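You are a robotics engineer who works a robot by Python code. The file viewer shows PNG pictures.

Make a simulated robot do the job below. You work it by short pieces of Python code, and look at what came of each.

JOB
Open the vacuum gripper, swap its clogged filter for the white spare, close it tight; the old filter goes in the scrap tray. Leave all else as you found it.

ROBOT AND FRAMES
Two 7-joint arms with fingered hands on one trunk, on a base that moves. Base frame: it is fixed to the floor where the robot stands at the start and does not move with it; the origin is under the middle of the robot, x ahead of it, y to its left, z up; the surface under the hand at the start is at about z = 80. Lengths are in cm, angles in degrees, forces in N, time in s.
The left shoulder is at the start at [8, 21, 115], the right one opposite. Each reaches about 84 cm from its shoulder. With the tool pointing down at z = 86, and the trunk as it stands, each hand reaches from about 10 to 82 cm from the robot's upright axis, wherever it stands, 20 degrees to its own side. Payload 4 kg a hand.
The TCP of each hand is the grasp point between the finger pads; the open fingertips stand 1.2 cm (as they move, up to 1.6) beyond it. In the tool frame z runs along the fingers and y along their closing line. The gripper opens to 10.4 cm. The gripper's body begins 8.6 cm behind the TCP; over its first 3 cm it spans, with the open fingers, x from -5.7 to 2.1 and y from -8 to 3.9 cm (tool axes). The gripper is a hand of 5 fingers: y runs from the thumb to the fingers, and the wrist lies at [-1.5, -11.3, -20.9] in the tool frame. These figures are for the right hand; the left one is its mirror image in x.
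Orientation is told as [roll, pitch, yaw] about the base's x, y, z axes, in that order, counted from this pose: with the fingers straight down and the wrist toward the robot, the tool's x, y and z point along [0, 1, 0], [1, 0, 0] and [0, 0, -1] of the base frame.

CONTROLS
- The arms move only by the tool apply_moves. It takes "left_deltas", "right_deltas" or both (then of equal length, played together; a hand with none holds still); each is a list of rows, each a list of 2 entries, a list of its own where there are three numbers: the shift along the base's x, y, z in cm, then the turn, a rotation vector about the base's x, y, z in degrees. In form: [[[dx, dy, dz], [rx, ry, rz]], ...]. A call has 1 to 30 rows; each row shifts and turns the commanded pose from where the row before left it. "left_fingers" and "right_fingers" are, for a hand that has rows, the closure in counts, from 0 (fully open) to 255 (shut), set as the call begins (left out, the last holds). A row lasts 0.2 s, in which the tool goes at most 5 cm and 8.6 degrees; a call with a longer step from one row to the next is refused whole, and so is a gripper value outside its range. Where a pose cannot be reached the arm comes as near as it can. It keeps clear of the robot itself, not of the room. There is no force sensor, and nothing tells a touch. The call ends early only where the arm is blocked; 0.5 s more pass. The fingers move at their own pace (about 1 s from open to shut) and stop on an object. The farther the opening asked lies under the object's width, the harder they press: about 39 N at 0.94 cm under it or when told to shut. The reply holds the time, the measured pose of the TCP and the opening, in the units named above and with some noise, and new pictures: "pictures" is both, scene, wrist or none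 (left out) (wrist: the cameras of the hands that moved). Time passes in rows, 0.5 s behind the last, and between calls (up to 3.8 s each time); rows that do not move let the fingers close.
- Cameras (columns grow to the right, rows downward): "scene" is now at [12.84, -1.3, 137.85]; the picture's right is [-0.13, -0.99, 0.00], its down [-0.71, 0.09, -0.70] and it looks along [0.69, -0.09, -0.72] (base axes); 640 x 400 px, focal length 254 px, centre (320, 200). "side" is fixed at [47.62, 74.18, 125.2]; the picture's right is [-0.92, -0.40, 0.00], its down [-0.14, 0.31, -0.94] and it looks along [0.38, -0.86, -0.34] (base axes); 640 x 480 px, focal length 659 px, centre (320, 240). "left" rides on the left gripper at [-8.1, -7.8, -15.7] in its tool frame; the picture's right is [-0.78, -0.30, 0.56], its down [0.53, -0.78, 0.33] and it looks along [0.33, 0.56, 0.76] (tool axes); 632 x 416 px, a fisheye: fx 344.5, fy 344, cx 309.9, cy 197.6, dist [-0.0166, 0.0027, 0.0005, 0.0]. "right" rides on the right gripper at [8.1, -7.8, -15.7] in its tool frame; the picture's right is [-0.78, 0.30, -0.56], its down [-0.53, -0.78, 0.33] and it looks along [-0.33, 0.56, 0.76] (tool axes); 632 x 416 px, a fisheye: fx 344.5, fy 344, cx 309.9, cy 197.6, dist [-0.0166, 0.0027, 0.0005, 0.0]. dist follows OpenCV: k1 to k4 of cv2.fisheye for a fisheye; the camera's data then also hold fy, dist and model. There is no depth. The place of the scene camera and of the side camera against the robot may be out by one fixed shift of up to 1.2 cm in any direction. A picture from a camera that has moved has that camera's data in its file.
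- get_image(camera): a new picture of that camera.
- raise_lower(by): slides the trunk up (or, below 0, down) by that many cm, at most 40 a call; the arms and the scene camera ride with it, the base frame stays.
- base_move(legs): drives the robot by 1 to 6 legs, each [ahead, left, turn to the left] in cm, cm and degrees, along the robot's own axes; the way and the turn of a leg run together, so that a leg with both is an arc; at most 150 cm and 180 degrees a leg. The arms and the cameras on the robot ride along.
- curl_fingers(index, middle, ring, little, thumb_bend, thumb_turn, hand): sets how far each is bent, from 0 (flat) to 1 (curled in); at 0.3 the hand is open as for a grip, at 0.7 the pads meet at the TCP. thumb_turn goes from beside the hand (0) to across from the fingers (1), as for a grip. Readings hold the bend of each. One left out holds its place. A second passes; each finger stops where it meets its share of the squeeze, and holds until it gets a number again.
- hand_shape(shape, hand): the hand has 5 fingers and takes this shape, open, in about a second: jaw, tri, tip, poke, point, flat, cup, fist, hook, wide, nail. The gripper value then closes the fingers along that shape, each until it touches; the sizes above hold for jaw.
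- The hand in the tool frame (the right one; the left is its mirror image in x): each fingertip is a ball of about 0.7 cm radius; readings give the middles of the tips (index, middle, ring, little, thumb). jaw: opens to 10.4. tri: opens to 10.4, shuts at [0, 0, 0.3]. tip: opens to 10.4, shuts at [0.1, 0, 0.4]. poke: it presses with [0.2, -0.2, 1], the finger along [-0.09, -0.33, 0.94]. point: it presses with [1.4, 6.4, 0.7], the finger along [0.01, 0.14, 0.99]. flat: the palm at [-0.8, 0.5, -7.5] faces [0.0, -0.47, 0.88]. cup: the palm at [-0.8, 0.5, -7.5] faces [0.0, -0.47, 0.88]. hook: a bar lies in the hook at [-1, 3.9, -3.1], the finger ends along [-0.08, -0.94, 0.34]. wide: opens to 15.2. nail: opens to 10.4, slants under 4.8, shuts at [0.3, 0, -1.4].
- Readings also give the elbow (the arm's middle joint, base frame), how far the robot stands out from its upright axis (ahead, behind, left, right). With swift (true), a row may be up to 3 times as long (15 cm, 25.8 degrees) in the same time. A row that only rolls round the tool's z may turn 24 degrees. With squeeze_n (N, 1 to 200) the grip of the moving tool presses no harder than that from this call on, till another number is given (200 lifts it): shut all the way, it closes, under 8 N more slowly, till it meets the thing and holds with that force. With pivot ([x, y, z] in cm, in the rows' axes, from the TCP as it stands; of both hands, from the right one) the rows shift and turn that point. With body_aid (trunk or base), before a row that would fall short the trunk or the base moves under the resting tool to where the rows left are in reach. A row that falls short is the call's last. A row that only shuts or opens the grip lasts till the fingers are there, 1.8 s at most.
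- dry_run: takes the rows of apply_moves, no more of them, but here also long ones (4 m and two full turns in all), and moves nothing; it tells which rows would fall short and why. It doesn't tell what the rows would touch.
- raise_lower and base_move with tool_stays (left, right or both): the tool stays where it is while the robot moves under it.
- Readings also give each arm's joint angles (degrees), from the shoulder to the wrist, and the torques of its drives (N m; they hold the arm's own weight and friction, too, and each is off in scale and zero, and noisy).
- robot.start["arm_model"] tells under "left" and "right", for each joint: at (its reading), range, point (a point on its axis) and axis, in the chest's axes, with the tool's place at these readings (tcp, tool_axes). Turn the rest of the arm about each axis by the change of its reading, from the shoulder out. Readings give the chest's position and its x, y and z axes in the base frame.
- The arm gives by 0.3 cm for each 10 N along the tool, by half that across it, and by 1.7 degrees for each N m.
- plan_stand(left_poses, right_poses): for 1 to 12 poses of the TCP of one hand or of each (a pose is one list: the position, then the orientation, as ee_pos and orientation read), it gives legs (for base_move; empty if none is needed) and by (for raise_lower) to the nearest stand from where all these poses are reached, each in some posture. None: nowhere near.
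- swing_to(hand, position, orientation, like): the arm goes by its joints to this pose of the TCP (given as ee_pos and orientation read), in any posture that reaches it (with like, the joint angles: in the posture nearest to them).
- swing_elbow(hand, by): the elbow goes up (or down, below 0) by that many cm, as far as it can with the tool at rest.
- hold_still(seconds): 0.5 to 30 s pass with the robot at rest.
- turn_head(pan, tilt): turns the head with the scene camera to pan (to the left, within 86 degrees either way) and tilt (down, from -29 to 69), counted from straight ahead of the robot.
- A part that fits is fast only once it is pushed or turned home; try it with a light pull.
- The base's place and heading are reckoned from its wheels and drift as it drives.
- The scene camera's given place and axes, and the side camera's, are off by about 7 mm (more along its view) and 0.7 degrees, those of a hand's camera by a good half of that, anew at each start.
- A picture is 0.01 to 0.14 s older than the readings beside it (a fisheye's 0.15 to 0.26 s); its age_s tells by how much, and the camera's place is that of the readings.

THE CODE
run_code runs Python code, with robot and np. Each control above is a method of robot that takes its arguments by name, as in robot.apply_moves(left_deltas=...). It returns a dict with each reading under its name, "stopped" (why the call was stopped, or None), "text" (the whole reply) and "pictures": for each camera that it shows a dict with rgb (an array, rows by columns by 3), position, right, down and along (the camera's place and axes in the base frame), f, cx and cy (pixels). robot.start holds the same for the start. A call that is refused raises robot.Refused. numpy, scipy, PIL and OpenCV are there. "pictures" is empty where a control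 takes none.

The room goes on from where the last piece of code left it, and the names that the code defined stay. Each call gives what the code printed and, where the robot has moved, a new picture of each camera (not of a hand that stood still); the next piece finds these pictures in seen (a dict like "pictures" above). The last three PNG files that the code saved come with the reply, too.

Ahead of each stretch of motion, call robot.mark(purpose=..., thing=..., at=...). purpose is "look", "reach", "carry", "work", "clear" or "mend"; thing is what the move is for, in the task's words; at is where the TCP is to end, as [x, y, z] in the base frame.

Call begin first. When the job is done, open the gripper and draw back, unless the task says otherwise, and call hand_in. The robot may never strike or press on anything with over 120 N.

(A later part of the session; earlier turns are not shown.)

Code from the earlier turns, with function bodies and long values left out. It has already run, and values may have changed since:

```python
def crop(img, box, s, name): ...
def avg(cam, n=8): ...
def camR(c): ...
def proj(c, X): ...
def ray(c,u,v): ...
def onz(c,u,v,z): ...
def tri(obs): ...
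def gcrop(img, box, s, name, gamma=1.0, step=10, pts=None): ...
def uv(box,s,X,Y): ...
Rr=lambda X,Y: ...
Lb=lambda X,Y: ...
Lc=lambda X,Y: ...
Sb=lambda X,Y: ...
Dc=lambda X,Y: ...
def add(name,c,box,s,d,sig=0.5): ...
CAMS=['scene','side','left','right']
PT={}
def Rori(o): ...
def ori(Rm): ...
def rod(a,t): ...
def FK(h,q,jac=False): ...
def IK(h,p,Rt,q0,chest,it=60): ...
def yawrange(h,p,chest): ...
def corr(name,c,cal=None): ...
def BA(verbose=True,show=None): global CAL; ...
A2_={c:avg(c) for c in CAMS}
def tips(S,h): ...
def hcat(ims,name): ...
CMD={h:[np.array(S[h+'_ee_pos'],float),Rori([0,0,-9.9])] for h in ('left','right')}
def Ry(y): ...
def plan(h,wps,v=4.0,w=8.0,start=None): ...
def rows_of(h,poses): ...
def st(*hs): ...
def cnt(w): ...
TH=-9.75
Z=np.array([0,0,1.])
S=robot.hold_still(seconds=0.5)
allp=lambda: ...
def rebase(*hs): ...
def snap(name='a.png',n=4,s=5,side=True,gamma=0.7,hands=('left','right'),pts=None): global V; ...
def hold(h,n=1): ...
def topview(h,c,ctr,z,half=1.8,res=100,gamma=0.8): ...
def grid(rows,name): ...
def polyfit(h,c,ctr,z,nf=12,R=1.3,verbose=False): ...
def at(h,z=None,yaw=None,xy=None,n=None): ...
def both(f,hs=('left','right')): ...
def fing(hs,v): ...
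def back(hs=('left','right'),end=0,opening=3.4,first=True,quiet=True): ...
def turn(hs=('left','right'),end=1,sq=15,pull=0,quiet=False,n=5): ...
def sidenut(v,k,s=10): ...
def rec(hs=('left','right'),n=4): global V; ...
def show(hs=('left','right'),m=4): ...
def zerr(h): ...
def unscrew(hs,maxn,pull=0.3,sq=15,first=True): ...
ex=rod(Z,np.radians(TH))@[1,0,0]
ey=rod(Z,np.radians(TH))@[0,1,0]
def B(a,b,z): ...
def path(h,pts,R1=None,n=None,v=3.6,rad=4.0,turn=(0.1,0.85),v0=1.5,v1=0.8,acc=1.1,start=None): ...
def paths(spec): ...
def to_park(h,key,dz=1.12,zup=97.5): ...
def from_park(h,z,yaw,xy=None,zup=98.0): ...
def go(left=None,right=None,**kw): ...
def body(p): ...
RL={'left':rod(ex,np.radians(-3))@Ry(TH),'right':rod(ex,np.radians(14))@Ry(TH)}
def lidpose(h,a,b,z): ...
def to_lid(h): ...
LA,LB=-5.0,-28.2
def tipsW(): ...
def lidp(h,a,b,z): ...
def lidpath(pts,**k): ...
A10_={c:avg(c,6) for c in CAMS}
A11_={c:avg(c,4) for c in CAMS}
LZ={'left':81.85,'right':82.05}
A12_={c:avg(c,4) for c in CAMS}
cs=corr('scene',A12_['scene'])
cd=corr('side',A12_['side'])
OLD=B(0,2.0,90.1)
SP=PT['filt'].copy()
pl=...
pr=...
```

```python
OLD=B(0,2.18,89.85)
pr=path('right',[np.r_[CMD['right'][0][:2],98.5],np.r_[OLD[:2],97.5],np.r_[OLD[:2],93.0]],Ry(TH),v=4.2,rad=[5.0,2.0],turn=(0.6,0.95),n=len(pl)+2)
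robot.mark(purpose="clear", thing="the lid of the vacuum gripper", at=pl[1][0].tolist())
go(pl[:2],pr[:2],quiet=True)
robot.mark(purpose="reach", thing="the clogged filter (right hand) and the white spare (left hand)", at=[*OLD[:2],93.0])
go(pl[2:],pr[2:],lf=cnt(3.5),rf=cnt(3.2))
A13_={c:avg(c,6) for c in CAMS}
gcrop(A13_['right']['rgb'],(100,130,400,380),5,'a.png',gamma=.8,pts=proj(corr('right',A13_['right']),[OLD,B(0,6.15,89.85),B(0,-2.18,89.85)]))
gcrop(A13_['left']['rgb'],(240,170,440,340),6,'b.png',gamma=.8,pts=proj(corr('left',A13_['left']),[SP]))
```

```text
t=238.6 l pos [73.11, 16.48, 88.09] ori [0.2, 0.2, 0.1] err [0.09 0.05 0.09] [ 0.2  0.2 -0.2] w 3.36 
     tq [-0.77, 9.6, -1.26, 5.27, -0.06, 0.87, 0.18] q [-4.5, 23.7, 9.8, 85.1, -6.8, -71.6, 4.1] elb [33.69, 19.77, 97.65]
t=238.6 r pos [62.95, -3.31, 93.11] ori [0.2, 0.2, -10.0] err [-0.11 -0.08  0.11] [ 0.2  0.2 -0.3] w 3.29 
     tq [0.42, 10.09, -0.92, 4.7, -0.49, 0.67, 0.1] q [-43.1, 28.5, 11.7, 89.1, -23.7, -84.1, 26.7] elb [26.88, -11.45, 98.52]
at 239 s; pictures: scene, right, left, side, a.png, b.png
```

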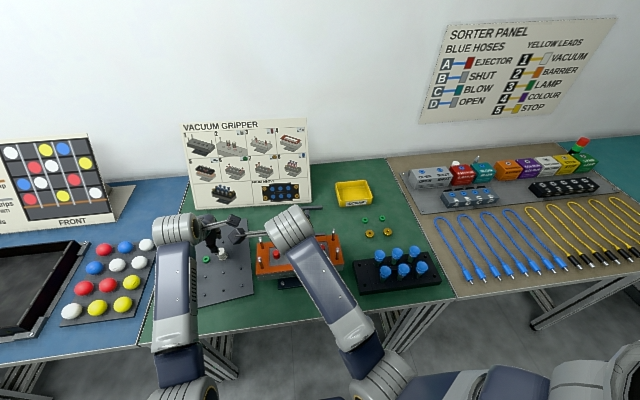

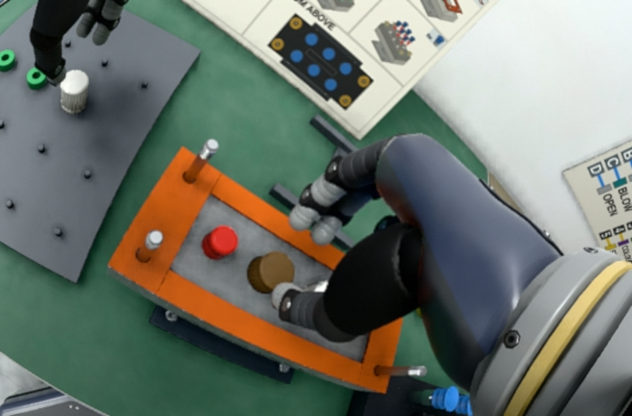

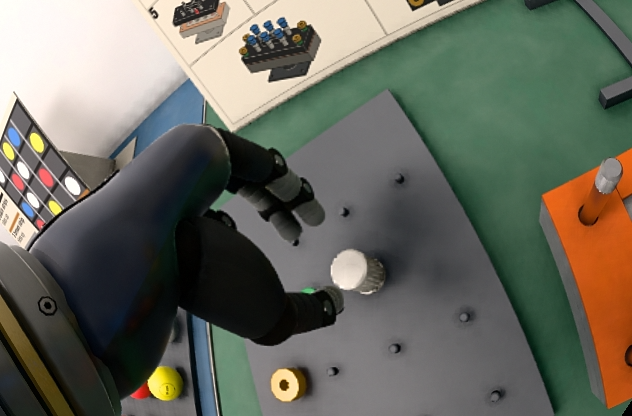

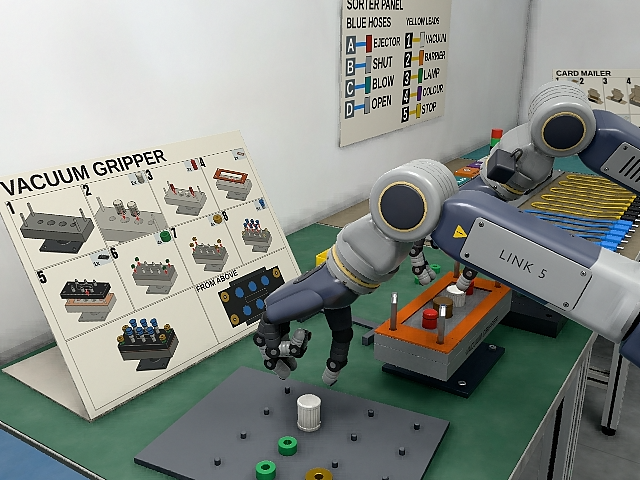

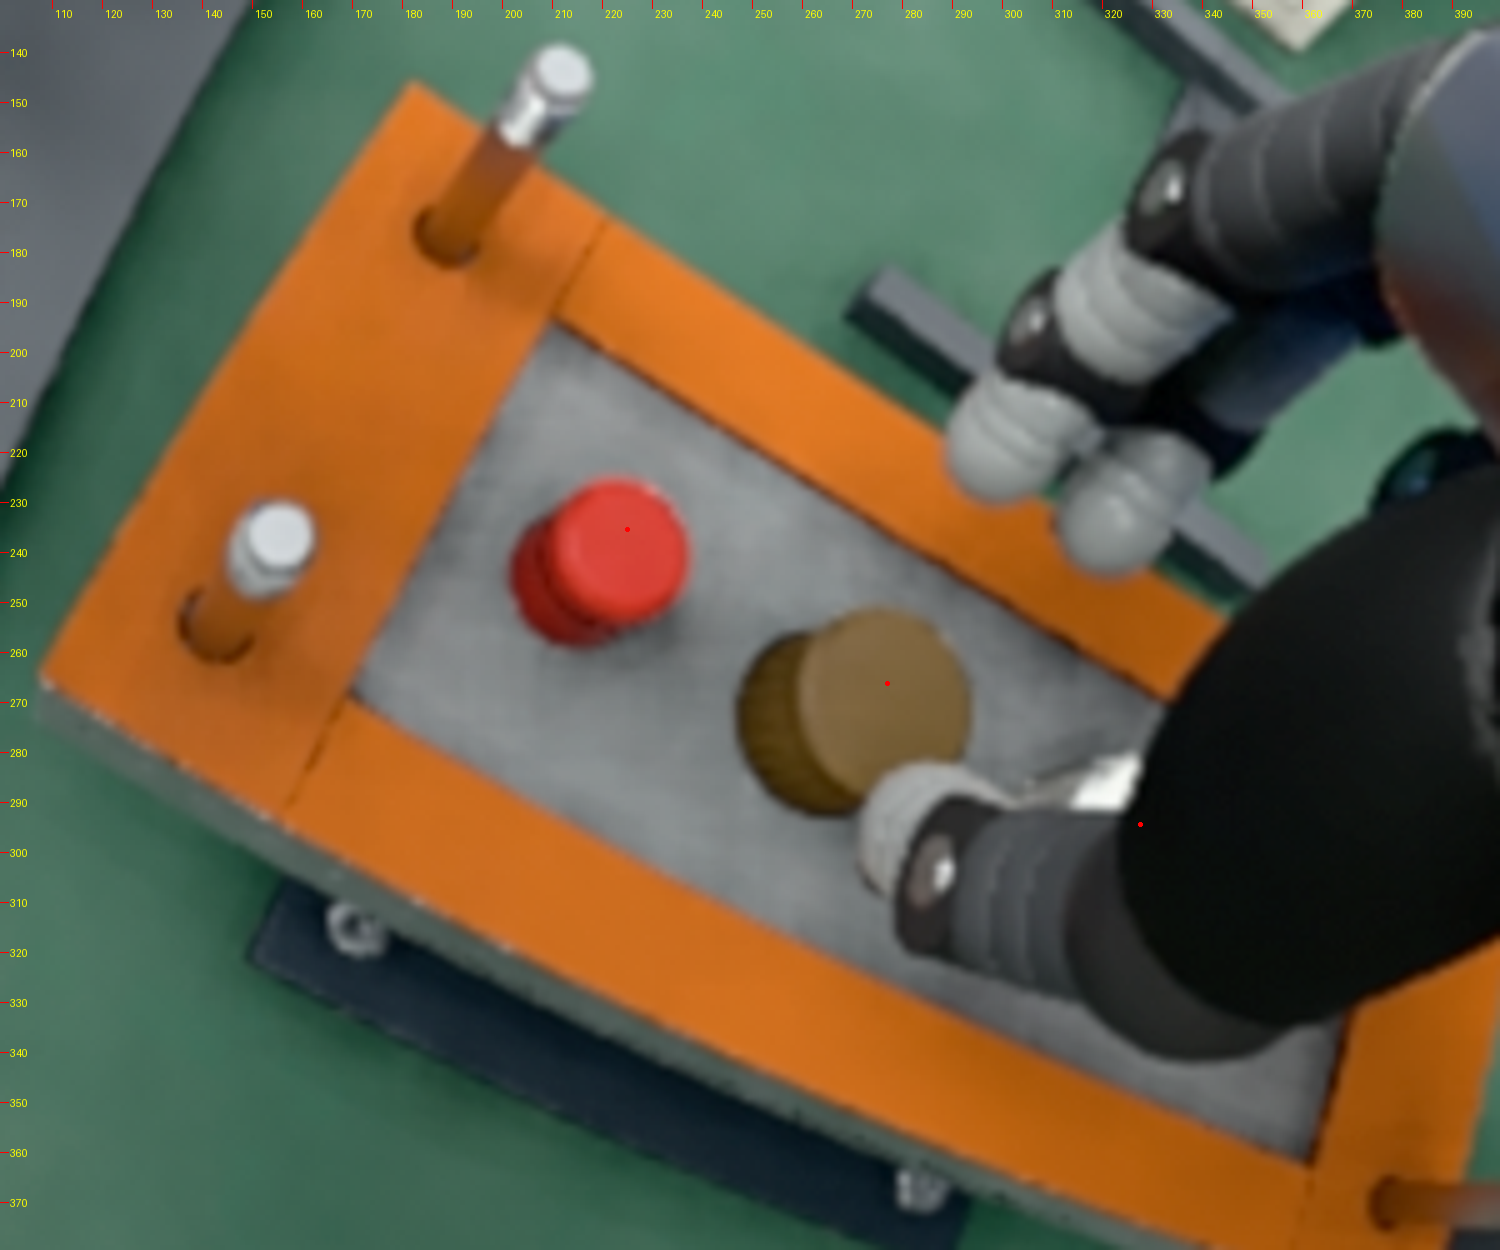

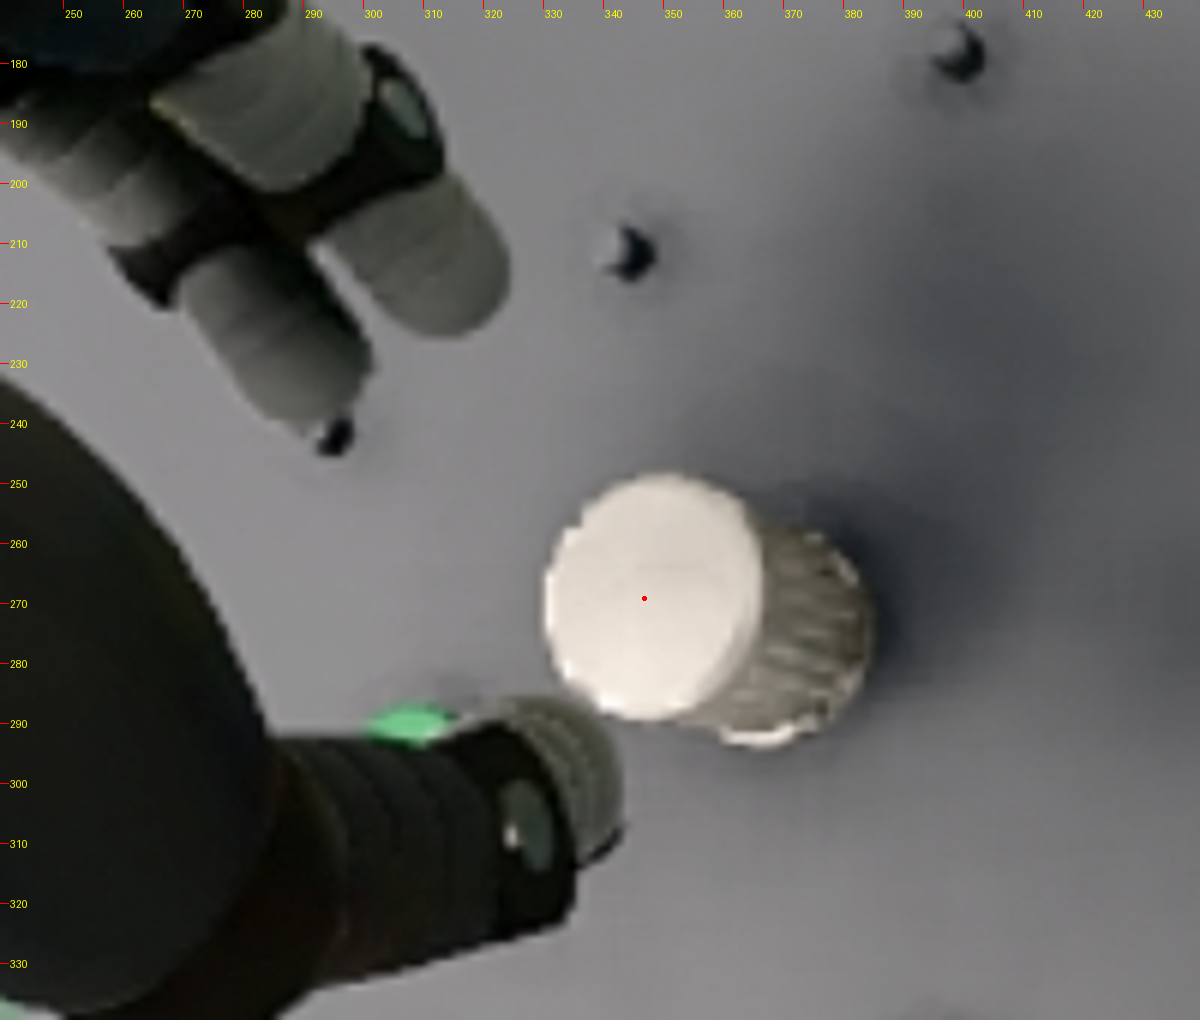

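```python
qo=onz(corr('right',A13_['right']),*uv((100,130),5,885,708),89.85); qs=onz(corr('left',A13_['left']),*uv((240,170),6,648,590),84.07)
print(body(qo),body(qs), body(SP))
dR=(qo-np.array(S['right_ee_pos'])); dL=(qs-np.array(S['left_ee_pos']))
tr_=np.r_[CMD['right'][0][:2]+dR[:2],89.58]; tl_=np.r_[CMD['left'][0][:2]+dL[:2],83.7]
print(body(tr_),body(tl_))
robot.mark(purpose="reach", thing="the clogged filter (right hand) and the white spare (left hand)", at=tr_.tolist())
go(path('left',[np.r_[tl_[:2],86.5],tl_],rad=1.0),path('right',[np.r_[tr_[:2],91.8],tr_],rad=1.0))
snap('b.png',side=False); VO=V
go(hold('left'),hold('right'),lf=cnt(1.35),rf=cnt(1.2),squeeze_n=12)
print(S['left_fingertips'],S['right_fingertips'])
snap('a.png',side=True); VO2=V
```

```text
[-0.32  2.08 89.85] [ 6.57 23.18 84.07] [ 6.49 23.24 84.07]
[-0.23  2.18 89.58] [ 6.5  23.11 83.7 ]
t=239.7 l pos [72.92, 16.43, 83.73] ori [0.2, 0.2, 0.1] err [-0.08  0.13  0.03] [ 0.2  0.2 -0.2] w 3.36 
     tq [-0.7, 9.34, -1.01, 5.18, -0.04, 0.99, 0.16] q [-4.6, 20.6, 9.7, 80.4, -6.7, -63.9, 5.1] elb [32.47, 19.94, 97.26]
t=239.7 r pos [62.85, -3.31, 89.4] ori [0.2, 0.2, -10.0] err [ 0.02 -0.12 -0.18] [ 0.2  0.2 -0.3] w 3.29 
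     tq [0.45, 10.03, -0.66, 5.23, -0.58, 0.62, 0.15] q [-43.3, 25.1, 11.6, 86.5, -23.5, -78.7, 29.4] elb [25.84, -12.39, 98.04]
t=241.0 l pos [72.93, 16.43, 83.73] ori [0.2, 0.2, 0.1] err [-0.07  0.13  0.03] [ 0.2  0.2 -0.2] w 1.92 
     tq [-0.47, 9.54, -1.09, 5.22, 0.02, 0.91, 0.09] q [-4.6, 20.6, 9.7, 80.4, -6.7, -63.9, 5.2] elb [32.16, 19.98, 97.17]
t=241.0 r pos [62.89, -3.32, 89.4] ori [0.2, 0.2, -10.0] err [ 0.06 -0.13 -0.18] [ 0.2  0.2 -0.3] w 2.17 
     tq [0.19, 9.33, -1.08, 4.89, -0.48, 0.42, 0.1] q [-43.3, 25.1, 11.6, 86.5, -23.5, -78.6, 29.4] elb [25.84, -12.39, 98.04]
[[-0.94, 1.69, 0.34], [0.8, 1.57, 0.47], [2.47, -0.74, -6.11], [3.6, -0.83, -6.6], [0.04, -1.85, 0.24]] [[0.9, 1.61, 0.38], [-0.93, 1.83, 0.37], [-2.55, -0.75, -6.13], [-3.6, -0.77, -6.69], [0.01, -1.7, 0.24]]
at 241 s; pictures: scene, right, left, side, b.png, a.png, s.png
```

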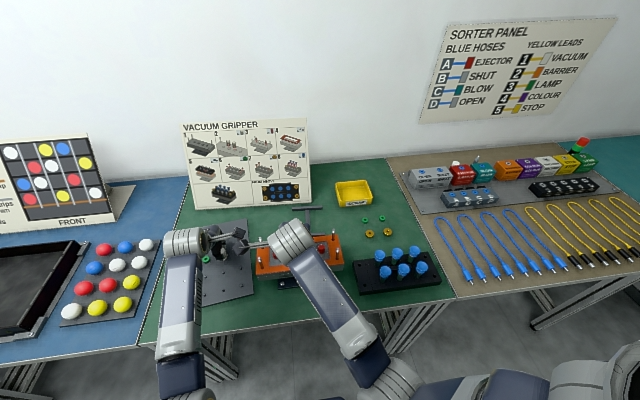

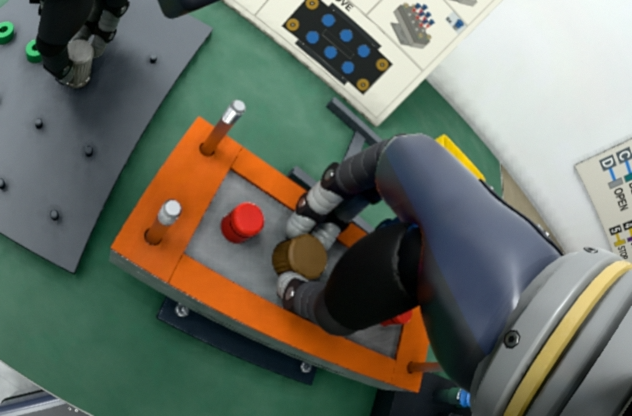

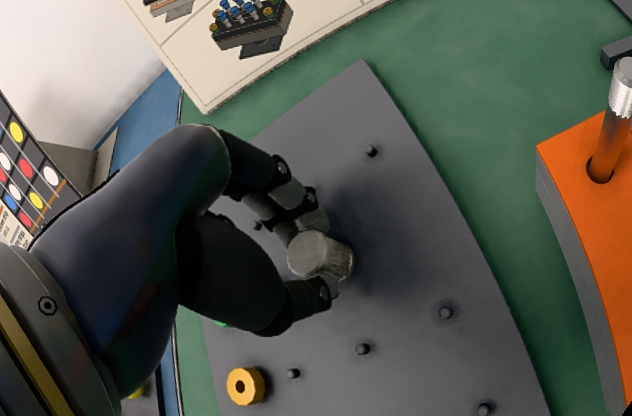

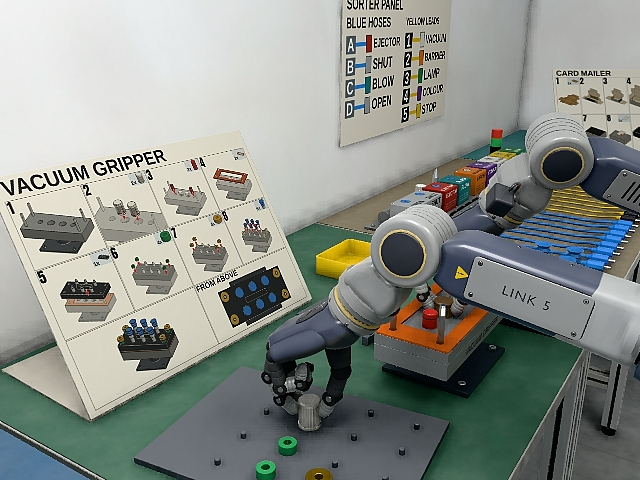

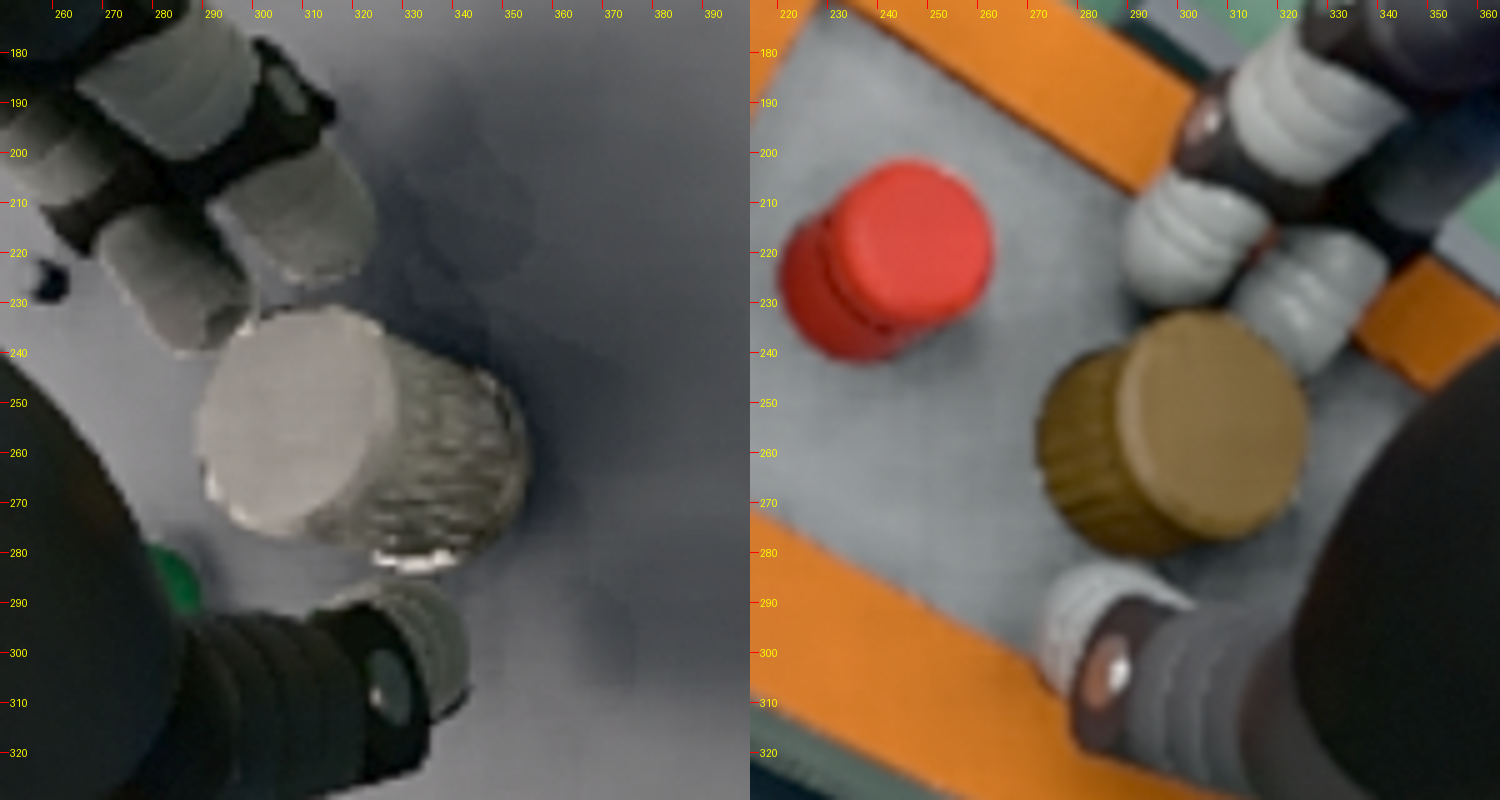

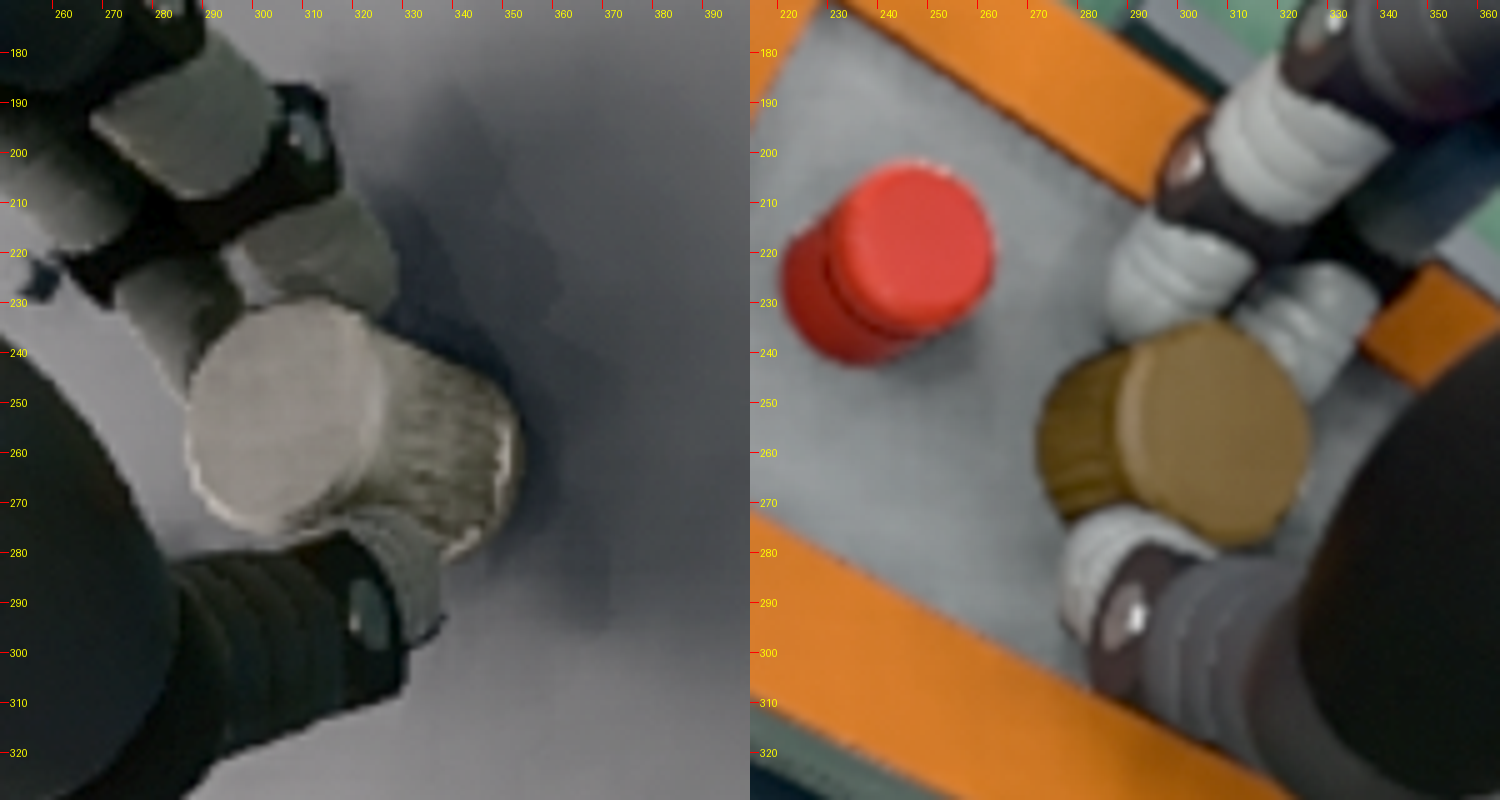

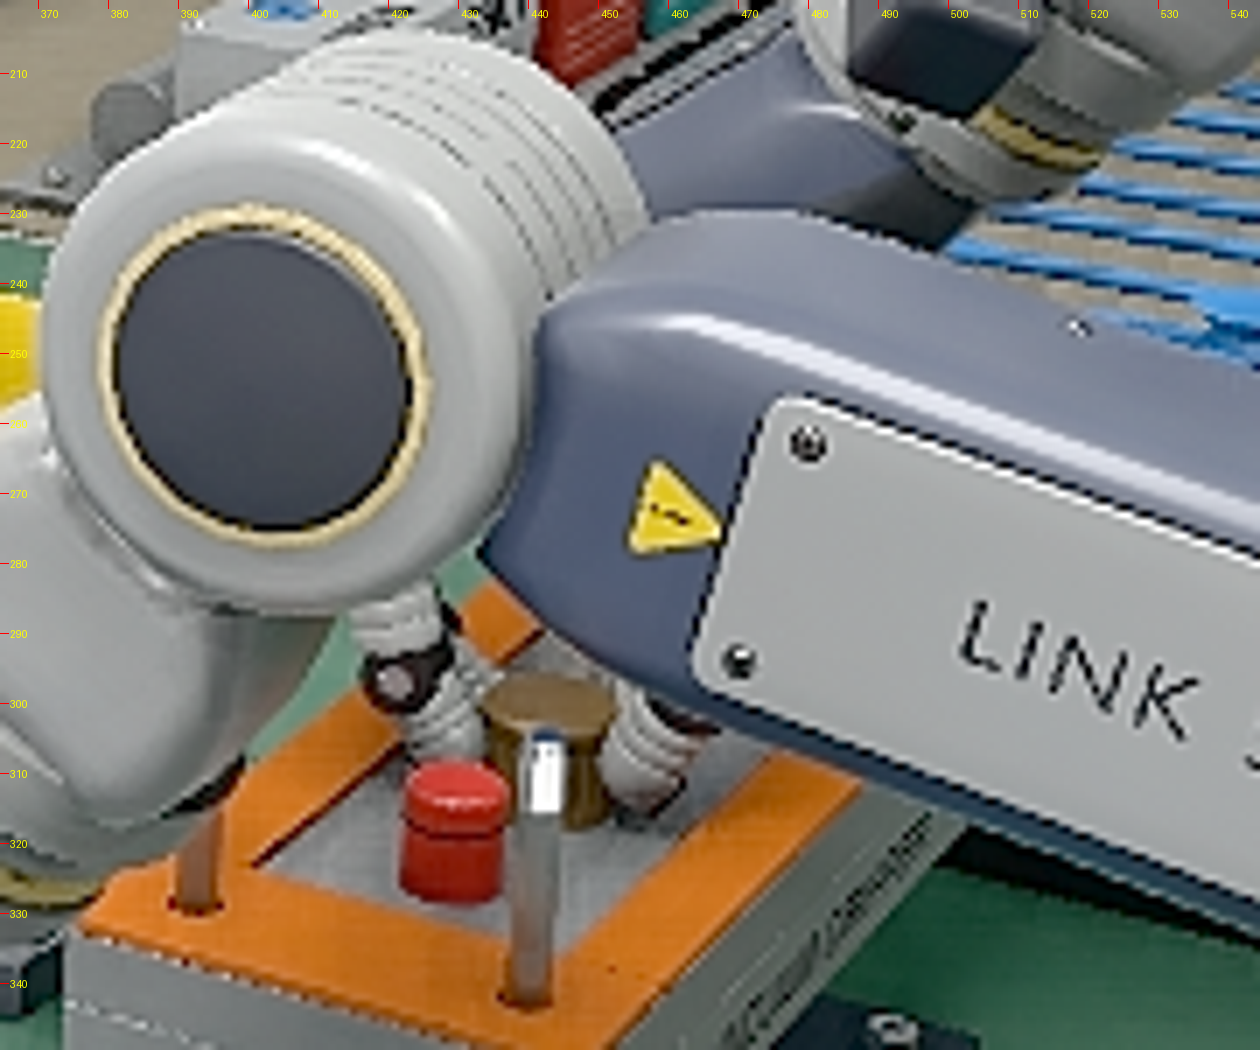

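```python
robot.mark(purpose="carry", thing="the clogged filter to the scrap tray", at=[85.5,-31.5,85.0])
p=CMD['right'][0].copy()
go(right=plan('right',[(p+Z*0.45,CMD['right'][1],2)]))
v1=avg('right',3); s1=avg('side',3)
go(right=plan('right',[(p+Z*2.6,CMD['right'][1],4)]))
print(S['right_fingertips'])
v2=avg('right',4); s2=avg('side',4)
grid([[gcrop(v['rgb'],(215,190,365,320),5,None,gamma=.7) for v in (v1,v2)],[gcrop(v['rgb'],(405,260,480,335),10,None,gamma=.7) for v in (s1,s2)]],'a.png')
```

```text
t=241.8 r pos [62.9, -3.12, 89.95] ori [0.2, 0.2, -10.0] err [ 0.07  0.07 -0.08] [ 0.2  0.2 -0.3] w 2.2 
     tq [0.37, 9.68, -1.05, 5.16, -0.54, 0.51, 0.12] q [-43.2, 25.3, 11.6, 86.9, -23.4, -79.3, 29.0] elb [25.94, -12.39, 98.08]
t=242.9 r pos [62.9, -3.3, 92.25] ori [0.2, 0.2, -10.0] err [ 0.07 -0.11  0.07] [ 0.2  0.2 -0.3] w 2.2 
     tq [0.71, 10.23, -0.98, 4.78, -0.51, 0.61, 0.12] q [-43.0, 27.4, 11.4, 88.8, -23.5, -83.0, 27.4] elb [26.91, -11.65, 98.52]
[[0.9, 1.61, 0.38], [-0.84, 1.77, 0.25], [-2.47, -0.49, -6.49], [-3.69, -0.48, -7.04], [0.01, -1.7, 0.24]]
at 243 s; pictures: scene, right, side, a.png
```

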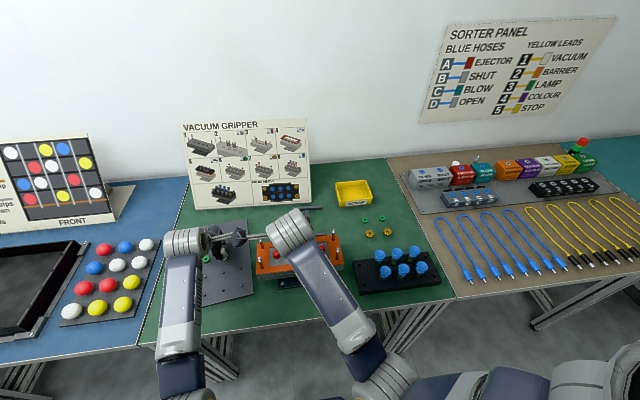

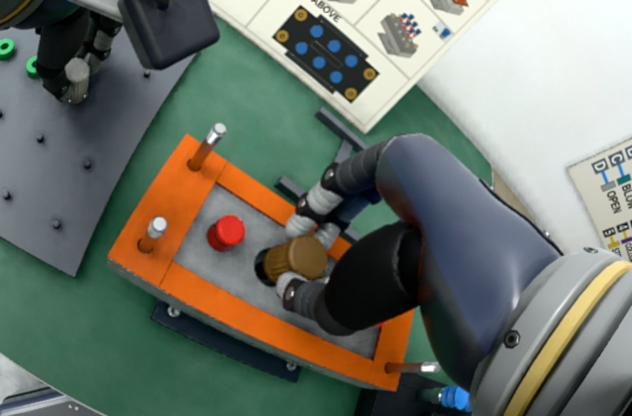

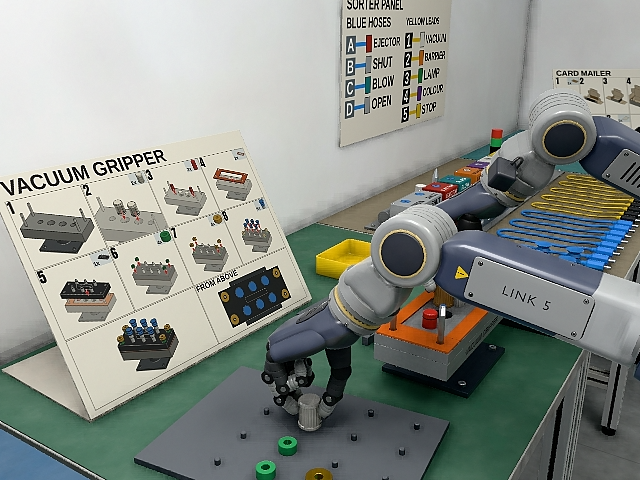

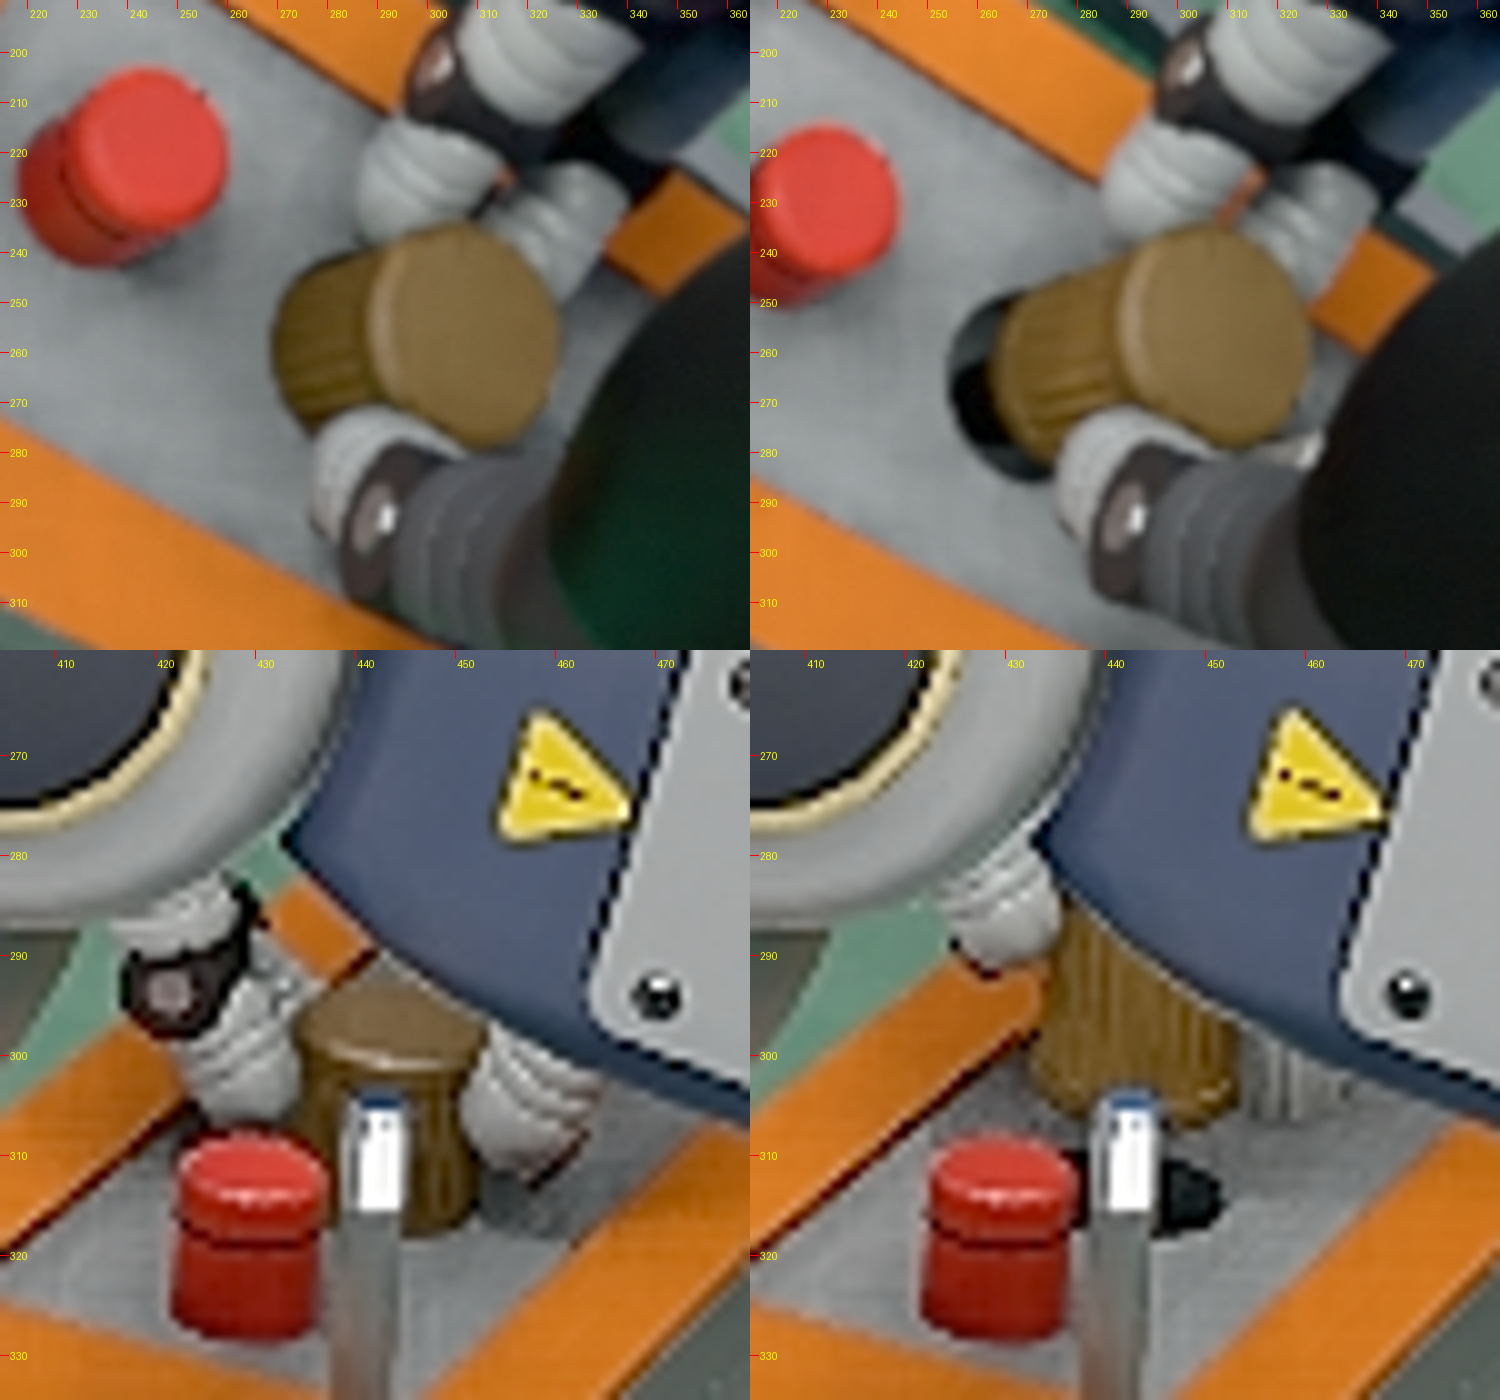

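```python
cs=corr('scene',A2_['scene']); cd=corr('side',A2_['side'])
for a,b in (((1114,147),(1306,548)),((909,70),(692,605))):
    X,e=tri([(cs,)+uv((170,170),5.5,*a),(cd,)+uv((230,180),8,*b)]); print(np.round(X,2),e)
zr=X[2]
TR=[onz(cs,*uv((170,170),5.5,*a),zr) for a in ((909,70),(1076,52),(1114,147),(933,170))]; print(np.round(TR,1),[body(t) for t in TR])
TC=np.mean(TR,0); print(TC,body(TC))
for tilt,back_ in ((0,1.0),(8,1.0),(12,0.8),(15,0.5)):
    Rt=rod(ey,np.radians(-tilt))@Ry(TH)
    bot=np.r_[TC[:2]-back_*ex[:2],80.55]; tp=bot-Rt[:,2]*2.95+Z*1.2*np.sin(np.radians(tilt))
    r=robot.dry_run(right_deltas=rows_of('right',[(np.r_[CMD['right'][0][:2],98],CMD['right'][1]),(np.r_[tp[:2],94],Rt),(tp,Rt)]))
    print(tilt,np.round(tp,1),r['text'][:200])
```

```text
[ 80.05 -36.73  83.42] [[0.0, 0.1], [-0.1, -0.1]]
[ 90.96 -26.44  83.78] [[-0.0, -0.1], [0.2, 0.2]]
[[ 90.9 -26.4  83.8]
 [ 89.  -38.1  83.8]
 [ 79.8 -36.5  83.8]
 [ 81.5 -24.6  83.8]] [array([ 31.36, -15.97,  83.78]), array([ 31.49, -27.78,  83.78]), array([ 22.13, -27.82,  83.78]), array([ 21.81, -15.8 ,  83.78])]
[ 85.29754282 -31.42370749  83.77788486] [ 26.7  -21.84  83.78]
0 [ 84.3 -31.3  83.5] right hand would fall short: row 3 (row 3: joint 4 at its end (1 is at the shoulder); short by 3.5 cm and 0.0 degrees; the last pose is in reach with the trunk moved by -5.0 cm; with body_aid the robo
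8 [ 83.9 -31.2  83.6] every row is in reach
right fingertips at the last pose, as now bent (base frame): [[85.7, -30.6, 83.5], [85.6, -32.4, 83.6], [82.2, -33.4, 90.0], [81.9, -34.6, 90.6], [82.3, -30.9, 83.2]]
12 [ 83.9 -31.2  83.7] every row is in reach
right fingertips at the last pose, as now bent (base frame): [[85.7, -30.6, 83.6], [85.6, -32.4, 83.8], [81.7, -33.4, 89.9], [81.4, -34.5, 90.5], [82.4, -30.9, 83.1]]
15 [ 84.1 -31.2  83.7] every row is in reach
right fingertips at the last pose, as now bent (base frame): [[85.9, -30.6, 83.7], [85.8, -32.4, 83.9], [81.6, -33.3, 89.9], [81.2, -34.5, 90.4], [82.5, -31.0, 83.1]]
at 243 s; pictures: scene, side
```

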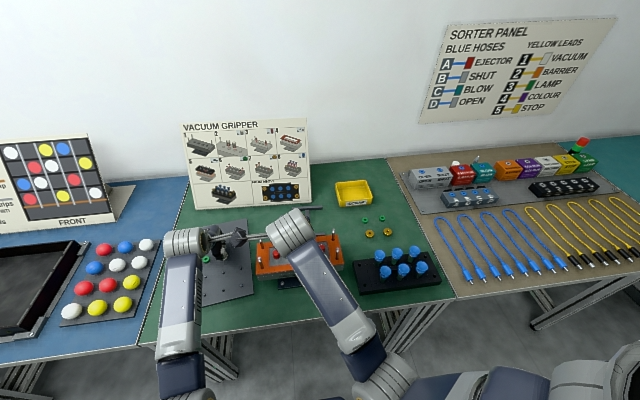

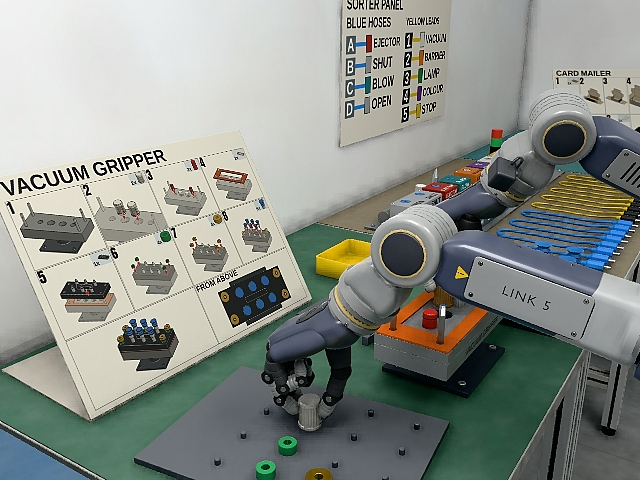

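```python
Rt=rod(ey,np.radians(-15))@Ry(TH); tp=np.r_[TC[:2]-0.1*ex[:2],83.95]
pr=path('right',[np.r_[CMD['right'][0][:2],98.3],np.r_[tp[:2]-1.0*ex[:2],95],tp],Rt,rad=[2.5,6.0],turn=(0.2,0.7))
pl=path('left',[np.r_[CMD['left'][0][:2],98.5],np.r_[OLD[:2],98.2],np.r_[OLD[:2],92.4]],Ry(TH),rad=[6.0,2.2],turn=(0.3,0.7),v0=1.0,n=len(pr))
for a,b in zip(pl,pr+[pr[-1]]*5): print(body(a[0]),body(b[0]))
r=go(pl,pr,dry=True); assert 'every row is in reach' in r['text']
robot.mark(purpose="carry", thing="the clogged filter to the scrap tray, the white spare to its seat", at=tp.tolist())
go(pl,pr)
A14_={c:avg(c,6) for c in CAMS}
snap('a.png',side=True,s=5)
```

```text
[ 6.5  23.11 84.66] [-0.23  2.18 93.75]
[ 6.5  23.11 86.36] [-0.2   2.15 96.37]
[ 6.5  23.11 88.81] [ 1.65  0.43 98.06]
[ 6.5  23.11 91.77] [ 4.23 -1.96 97.73]
[ 6.42 22.87 94.72] [ 6.8  -4.36 97.4 ]
[ 5.97 21.42 97.21] [ 9.37 -6.75 97.07]
[ 5.17 18.84 98.32] [11.94 -9.14 96.74]
[ 4.29 16.01 98.4 ] [ 14.52 -11.54  96.42]
[ 3.41 13.17 98.36] [ 17.09 -13.93  96.09]
[ 2.53 10.34 98.32] [ 19.66 -16.32  95.76]
[ 1.65  7.5  98.28] [ 22.23 -18.7   95.34]
[ 0.8   4.77 98.24] [ 24.57 -20.78  93.82]
[ 0.14  2.62 97.56] [ 25.87 -21.76  90.96]
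[-0.    2.18 95.67] [ 26.2  -21.84  88.27]
[-0.    2.18 94.13] [ 26.39 -21.84  86.2 ]
[-0.    2.18 93.04] [ 26.52 -21.84  84.76]
[-0.    2.18 92.4 ] [ 26.6  -21.84  83.95]
every row is in reach
left fingertips at the last pose, as now bent (base frame): [[64.6, -4.4, 92.0], [64.8, -2.7, 92.0], [63.0, -0.6, 98.9], [63.1, 0.6, 99.4], [61.3, -2.9, 92.1]]
right fingertips at the last pose, as now bent (base frame): [[87.0, -30.8, 84.0], [86.9, -32.6, 84.1], [82.7, -33.5, 90.1], [82.3, -34.6, 90.7], [83.7, -31.1, 83.3]]
t=247.4 l pos [62.94, -3.1, 92.37] ori [0.0, 0.2, -9.9] err [-0.12  0.13 -0.03] [ 0.   0.2 -0.1] w 1.95 
     tq [-0.54, 9.56, -0.74, 4.65, -0.27, 0.84, 0.15] q [-27.9, 23.5, -1.2, 94.3, -16.7, -84.9, 25.9] elb [31.82, 16.52, 97.74]
t=247.4 r pos [85.21, -31.45, 83.93] ori [0.0, -14.8, -9.8] err [ 0.01 -0.04 -0.02] [ 0.   0.2 -0. ] w 2.06 
     tq [0.32, 15.44, -0.92, 5.46, -0.1, 1.01, 0.2] q [-1.0, 56.0, 18.9, 19.4, -5.0, -23.0, -13.8] elb [40.35, -21.81, 107.74]
at 247 s; pictures: scene, right, left, side, a.png, s.png
```

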